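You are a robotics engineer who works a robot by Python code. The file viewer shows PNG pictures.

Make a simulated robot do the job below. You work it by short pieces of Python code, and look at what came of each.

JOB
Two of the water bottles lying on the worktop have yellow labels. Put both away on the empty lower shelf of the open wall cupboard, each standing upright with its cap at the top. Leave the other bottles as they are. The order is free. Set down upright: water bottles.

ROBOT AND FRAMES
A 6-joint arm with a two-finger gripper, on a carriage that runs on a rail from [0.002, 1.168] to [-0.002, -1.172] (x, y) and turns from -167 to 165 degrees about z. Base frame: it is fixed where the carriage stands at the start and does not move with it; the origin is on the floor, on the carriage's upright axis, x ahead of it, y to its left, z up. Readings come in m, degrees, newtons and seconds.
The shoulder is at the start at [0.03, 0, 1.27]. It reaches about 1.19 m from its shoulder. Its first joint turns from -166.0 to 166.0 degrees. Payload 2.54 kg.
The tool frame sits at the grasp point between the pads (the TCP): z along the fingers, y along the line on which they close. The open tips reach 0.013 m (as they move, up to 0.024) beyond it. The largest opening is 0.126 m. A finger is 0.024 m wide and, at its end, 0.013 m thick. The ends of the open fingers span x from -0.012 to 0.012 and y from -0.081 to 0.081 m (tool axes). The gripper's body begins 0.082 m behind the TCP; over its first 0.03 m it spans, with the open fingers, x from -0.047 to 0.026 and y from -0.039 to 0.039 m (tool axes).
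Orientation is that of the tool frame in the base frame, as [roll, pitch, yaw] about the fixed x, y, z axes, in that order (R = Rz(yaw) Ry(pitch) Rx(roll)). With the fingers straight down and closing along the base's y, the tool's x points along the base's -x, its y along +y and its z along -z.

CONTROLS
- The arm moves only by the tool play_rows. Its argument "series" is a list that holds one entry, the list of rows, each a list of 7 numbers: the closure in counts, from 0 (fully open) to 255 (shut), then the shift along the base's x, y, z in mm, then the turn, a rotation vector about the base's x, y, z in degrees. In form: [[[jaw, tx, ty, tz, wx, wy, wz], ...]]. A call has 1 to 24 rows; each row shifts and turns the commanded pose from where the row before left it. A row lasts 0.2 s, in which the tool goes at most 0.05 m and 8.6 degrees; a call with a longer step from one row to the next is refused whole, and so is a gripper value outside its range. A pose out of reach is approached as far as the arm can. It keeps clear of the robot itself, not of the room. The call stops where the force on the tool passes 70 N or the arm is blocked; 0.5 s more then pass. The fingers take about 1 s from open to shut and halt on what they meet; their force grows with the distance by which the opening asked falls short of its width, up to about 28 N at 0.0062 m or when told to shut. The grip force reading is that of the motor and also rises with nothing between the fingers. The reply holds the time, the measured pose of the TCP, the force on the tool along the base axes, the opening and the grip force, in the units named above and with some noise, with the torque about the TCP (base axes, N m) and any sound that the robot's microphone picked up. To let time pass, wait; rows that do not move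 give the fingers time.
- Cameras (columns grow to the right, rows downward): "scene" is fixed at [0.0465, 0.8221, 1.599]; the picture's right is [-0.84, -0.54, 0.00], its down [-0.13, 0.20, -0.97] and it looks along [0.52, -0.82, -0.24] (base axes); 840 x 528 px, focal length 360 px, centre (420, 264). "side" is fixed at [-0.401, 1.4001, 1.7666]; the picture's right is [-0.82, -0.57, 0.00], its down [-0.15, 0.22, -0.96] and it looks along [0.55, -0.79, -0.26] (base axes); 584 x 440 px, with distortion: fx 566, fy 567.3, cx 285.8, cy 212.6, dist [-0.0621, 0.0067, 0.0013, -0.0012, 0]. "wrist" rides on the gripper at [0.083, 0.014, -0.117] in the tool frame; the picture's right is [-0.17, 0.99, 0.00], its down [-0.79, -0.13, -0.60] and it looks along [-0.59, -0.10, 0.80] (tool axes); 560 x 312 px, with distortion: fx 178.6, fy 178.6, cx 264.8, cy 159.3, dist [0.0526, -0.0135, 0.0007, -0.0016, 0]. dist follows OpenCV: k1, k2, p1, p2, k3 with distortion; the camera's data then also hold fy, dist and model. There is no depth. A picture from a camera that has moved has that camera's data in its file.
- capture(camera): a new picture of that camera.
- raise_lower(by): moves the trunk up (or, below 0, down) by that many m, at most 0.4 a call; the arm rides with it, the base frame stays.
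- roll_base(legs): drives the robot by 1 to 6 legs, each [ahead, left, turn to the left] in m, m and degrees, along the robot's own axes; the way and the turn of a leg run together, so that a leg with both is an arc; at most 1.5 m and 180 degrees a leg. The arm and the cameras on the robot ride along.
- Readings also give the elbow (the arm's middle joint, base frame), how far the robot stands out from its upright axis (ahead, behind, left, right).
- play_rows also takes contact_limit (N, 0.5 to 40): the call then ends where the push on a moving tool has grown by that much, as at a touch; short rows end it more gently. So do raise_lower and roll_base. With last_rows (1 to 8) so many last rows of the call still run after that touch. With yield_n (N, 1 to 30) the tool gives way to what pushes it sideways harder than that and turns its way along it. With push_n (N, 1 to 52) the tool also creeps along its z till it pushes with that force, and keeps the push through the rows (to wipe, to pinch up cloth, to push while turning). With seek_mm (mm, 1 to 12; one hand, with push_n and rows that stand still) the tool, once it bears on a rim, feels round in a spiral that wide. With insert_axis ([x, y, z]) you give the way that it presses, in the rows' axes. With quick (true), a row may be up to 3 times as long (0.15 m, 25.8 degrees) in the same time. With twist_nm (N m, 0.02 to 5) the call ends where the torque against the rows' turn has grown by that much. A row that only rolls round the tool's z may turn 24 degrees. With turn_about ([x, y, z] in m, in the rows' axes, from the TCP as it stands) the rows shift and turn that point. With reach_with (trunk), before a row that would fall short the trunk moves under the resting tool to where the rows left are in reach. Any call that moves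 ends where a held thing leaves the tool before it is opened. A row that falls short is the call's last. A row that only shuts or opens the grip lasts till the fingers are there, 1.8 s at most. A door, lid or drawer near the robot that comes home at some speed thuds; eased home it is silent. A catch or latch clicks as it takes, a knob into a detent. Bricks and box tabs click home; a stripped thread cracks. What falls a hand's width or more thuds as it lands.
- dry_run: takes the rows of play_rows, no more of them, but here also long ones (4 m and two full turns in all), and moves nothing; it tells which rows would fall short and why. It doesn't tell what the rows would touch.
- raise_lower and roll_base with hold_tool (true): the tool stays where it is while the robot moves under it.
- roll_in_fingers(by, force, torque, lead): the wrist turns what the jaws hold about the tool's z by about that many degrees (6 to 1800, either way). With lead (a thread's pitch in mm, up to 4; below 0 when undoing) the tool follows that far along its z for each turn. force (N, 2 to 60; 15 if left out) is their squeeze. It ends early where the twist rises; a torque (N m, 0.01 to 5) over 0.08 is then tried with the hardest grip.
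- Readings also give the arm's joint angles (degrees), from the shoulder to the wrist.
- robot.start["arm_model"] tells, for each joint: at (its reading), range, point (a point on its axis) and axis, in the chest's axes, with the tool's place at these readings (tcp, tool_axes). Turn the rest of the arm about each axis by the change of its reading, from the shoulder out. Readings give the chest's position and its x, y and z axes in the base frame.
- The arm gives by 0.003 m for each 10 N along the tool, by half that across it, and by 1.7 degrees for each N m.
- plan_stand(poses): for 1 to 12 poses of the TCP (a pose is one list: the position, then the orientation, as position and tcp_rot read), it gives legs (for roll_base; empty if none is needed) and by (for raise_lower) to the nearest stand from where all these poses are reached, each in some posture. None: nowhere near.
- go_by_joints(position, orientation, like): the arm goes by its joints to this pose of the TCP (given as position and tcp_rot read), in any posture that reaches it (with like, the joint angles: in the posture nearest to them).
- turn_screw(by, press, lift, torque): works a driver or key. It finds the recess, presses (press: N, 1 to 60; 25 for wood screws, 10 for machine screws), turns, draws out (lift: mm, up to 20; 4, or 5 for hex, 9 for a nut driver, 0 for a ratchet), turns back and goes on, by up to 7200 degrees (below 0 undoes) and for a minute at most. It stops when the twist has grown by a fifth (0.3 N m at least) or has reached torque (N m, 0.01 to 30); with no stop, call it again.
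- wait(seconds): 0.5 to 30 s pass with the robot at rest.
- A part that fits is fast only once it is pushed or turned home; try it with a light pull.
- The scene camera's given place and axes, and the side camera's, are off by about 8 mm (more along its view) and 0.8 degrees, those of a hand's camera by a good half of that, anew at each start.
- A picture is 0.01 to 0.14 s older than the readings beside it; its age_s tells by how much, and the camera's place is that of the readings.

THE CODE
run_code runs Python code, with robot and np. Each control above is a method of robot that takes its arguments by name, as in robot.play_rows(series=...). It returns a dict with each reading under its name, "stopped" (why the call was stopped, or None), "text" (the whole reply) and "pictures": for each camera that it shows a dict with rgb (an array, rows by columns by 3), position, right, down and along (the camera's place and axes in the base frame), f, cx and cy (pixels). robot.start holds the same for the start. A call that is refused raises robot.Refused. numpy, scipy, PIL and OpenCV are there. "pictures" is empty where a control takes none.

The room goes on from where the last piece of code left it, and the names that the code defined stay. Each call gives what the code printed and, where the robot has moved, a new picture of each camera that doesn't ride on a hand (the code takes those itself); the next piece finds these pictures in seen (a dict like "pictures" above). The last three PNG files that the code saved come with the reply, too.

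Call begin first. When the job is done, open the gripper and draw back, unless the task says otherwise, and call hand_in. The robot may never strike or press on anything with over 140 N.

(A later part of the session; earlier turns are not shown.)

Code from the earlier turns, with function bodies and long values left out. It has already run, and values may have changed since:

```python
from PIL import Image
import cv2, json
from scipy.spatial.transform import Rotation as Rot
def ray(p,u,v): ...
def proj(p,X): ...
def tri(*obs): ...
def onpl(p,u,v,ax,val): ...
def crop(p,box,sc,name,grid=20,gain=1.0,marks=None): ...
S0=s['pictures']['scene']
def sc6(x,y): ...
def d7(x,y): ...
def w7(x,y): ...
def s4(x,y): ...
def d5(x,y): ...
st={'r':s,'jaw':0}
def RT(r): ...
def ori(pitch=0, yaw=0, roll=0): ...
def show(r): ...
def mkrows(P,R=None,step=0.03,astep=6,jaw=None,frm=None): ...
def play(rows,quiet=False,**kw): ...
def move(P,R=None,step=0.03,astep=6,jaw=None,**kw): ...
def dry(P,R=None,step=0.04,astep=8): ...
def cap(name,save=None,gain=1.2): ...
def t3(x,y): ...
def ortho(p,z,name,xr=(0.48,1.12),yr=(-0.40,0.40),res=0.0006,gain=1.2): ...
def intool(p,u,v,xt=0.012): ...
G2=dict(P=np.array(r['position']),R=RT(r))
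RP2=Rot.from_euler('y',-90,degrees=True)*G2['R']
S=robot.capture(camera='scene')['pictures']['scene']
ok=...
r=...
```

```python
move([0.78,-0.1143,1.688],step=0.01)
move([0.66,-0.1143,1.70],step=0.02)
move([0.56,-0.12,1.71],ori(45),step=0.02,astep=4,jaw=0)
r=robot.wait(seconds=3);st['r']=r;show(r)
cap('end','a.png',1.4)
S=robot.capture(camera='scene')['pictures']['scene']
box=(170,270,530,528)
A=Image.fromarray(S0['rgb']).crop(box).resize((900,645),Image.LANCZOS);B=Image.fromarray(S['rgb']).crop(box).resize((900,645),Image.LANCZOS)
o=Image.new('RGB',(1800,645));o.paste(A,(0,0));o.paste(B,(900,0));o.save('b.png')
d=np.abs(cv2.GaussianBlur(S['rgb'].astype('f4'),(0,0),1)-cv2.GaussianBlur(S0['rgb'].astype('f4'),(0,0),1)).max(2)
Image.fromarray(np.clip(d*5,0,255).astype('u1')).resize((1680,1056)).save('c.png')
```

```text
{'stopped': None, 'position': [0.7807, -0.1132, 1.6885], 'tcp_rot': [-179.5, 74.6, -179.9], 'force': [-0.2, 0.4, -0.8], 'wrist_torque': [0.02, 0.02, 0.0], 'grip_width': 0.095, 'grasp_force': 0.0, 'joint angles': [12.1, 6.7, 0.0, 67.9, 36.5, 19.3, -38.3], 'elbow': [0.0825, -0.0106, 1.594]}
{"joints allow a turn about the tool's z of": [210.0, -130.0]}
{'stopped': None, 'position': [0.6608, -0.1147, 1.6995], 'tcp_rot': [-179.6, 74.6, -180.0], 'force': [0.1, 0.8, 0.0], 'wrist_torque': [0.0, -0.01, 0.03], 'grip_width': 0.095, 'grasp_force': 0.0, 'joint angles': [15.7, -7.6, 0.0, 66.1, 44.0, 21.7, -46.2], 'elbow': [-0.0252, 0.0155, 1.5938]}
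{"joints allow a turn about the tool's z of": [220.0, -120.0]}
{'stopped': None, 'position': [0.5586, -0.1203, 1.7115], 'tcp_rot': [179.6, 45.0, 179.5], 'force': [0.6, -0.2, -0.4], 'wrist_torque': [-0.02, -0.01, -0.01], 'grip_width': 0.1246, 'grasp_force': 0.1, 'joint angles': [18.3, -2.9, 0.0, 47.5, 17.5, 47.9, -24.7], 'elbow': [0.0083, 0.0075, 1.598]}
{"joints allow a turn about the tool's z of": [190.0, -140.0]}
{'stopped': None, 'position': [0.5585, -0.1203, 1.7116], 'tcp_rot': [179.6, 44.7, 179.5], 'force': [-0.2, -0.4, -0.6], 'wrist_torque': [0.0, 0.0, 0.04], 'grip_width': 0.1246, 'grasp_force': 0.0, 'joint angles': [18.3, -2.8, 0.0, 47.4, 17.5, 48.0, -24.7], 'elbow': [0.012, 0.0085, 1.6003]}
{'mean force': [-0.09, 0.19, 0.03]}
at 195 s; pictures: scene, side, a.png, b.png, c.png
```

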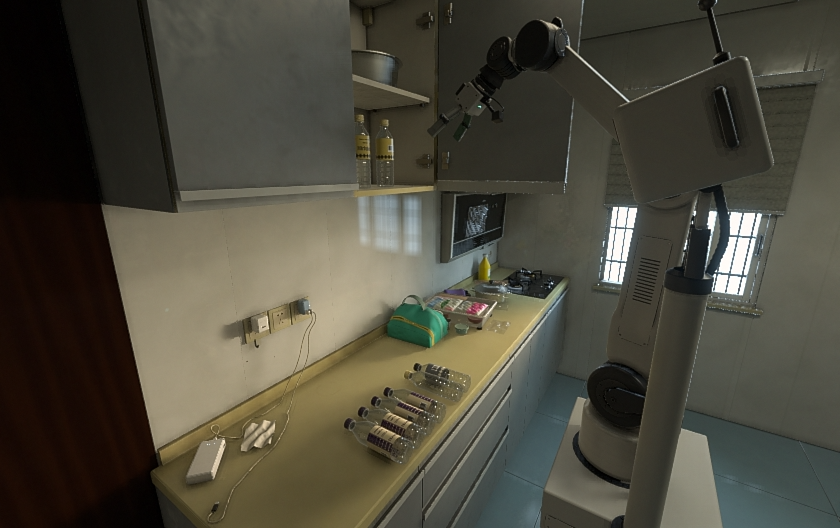

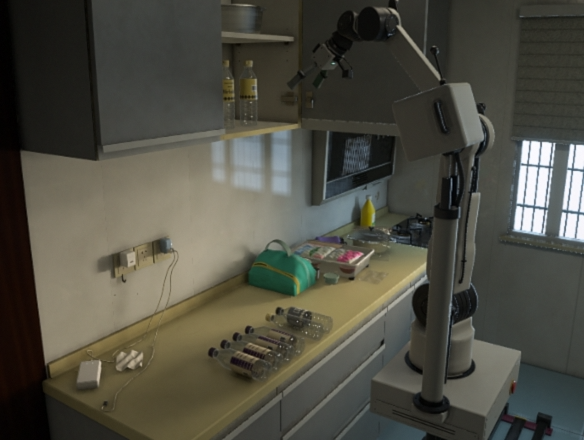

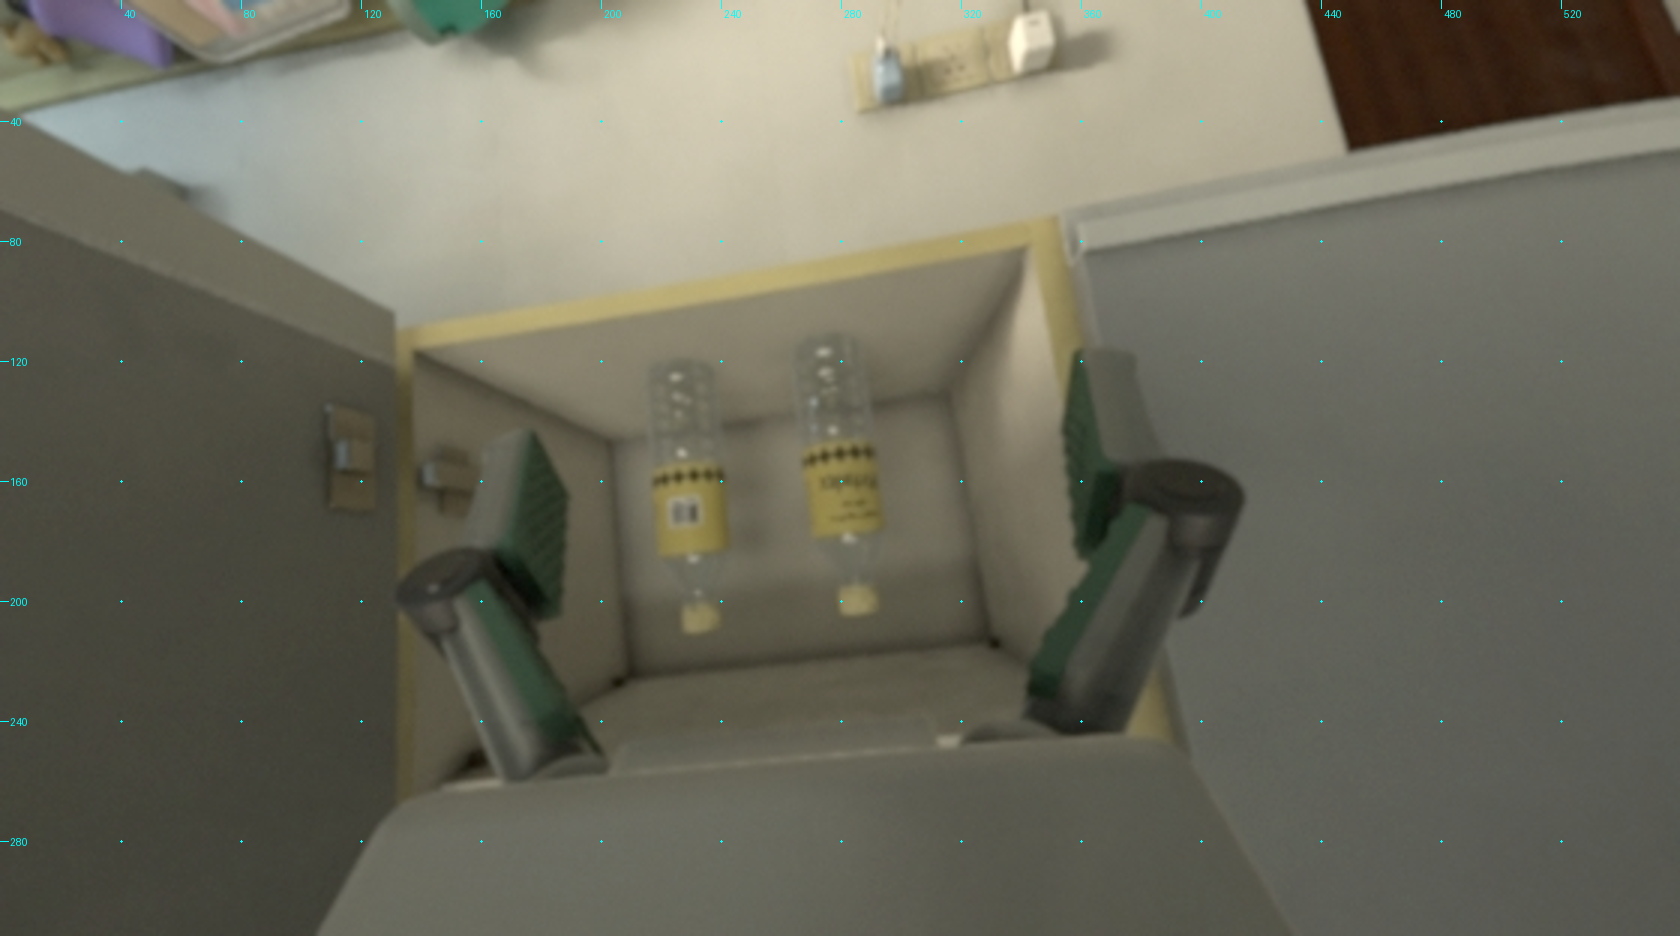

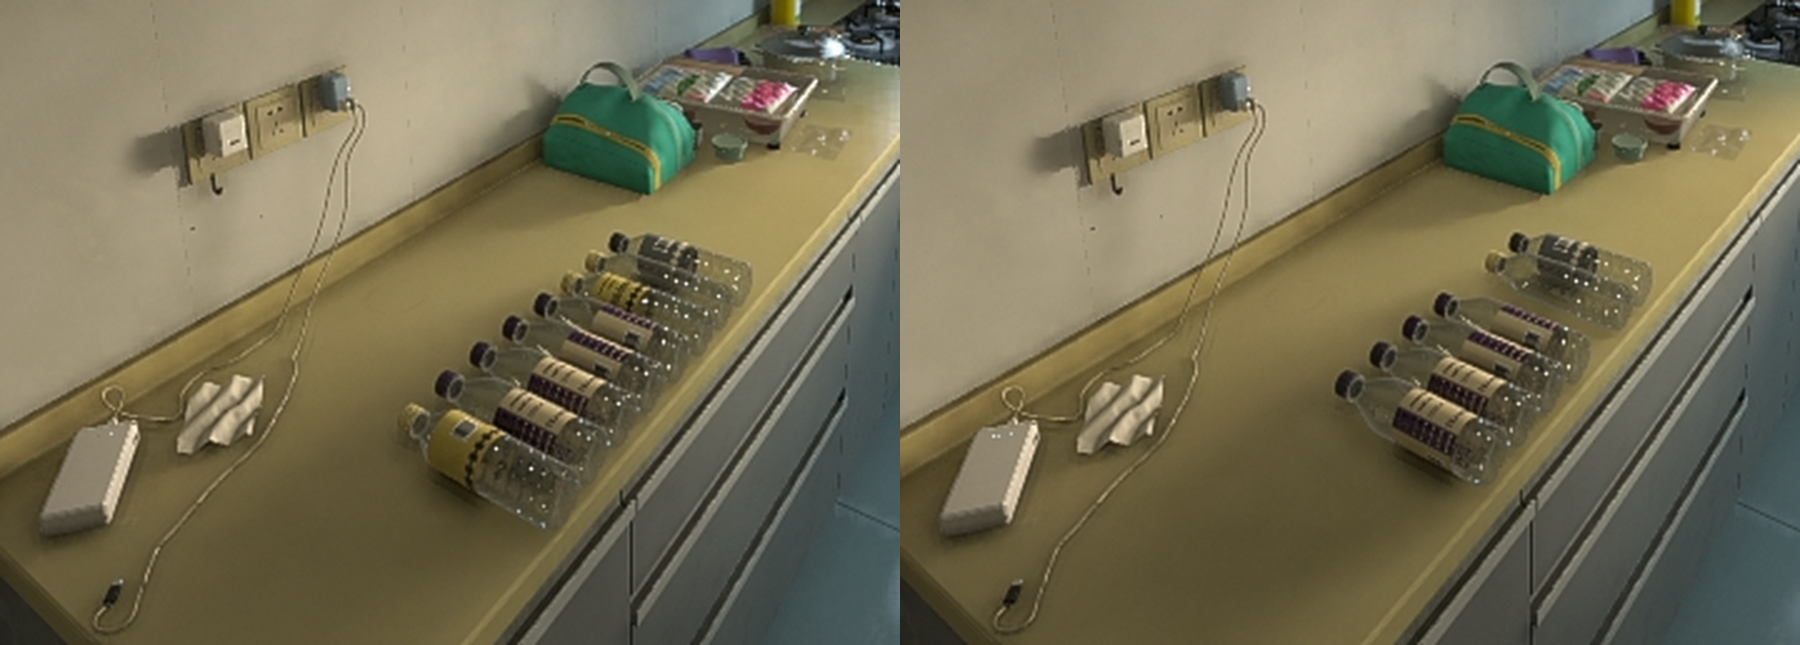

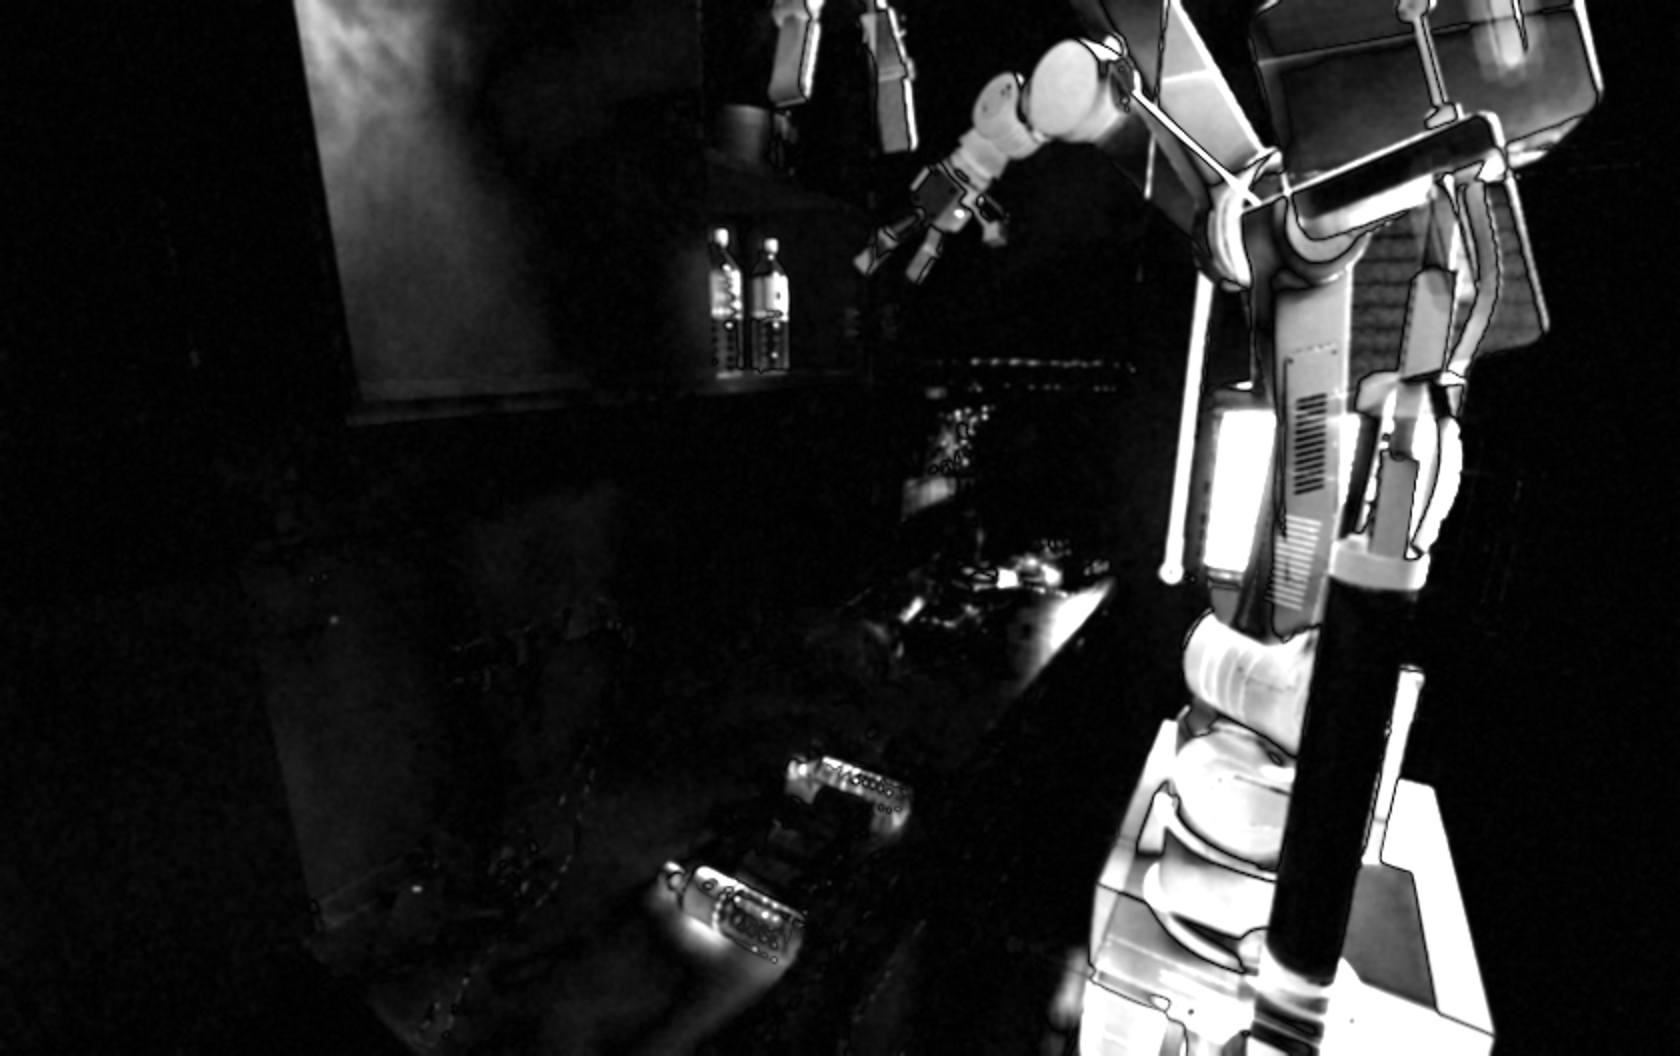

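Request:
hand_in()

```text
Handed in.
```

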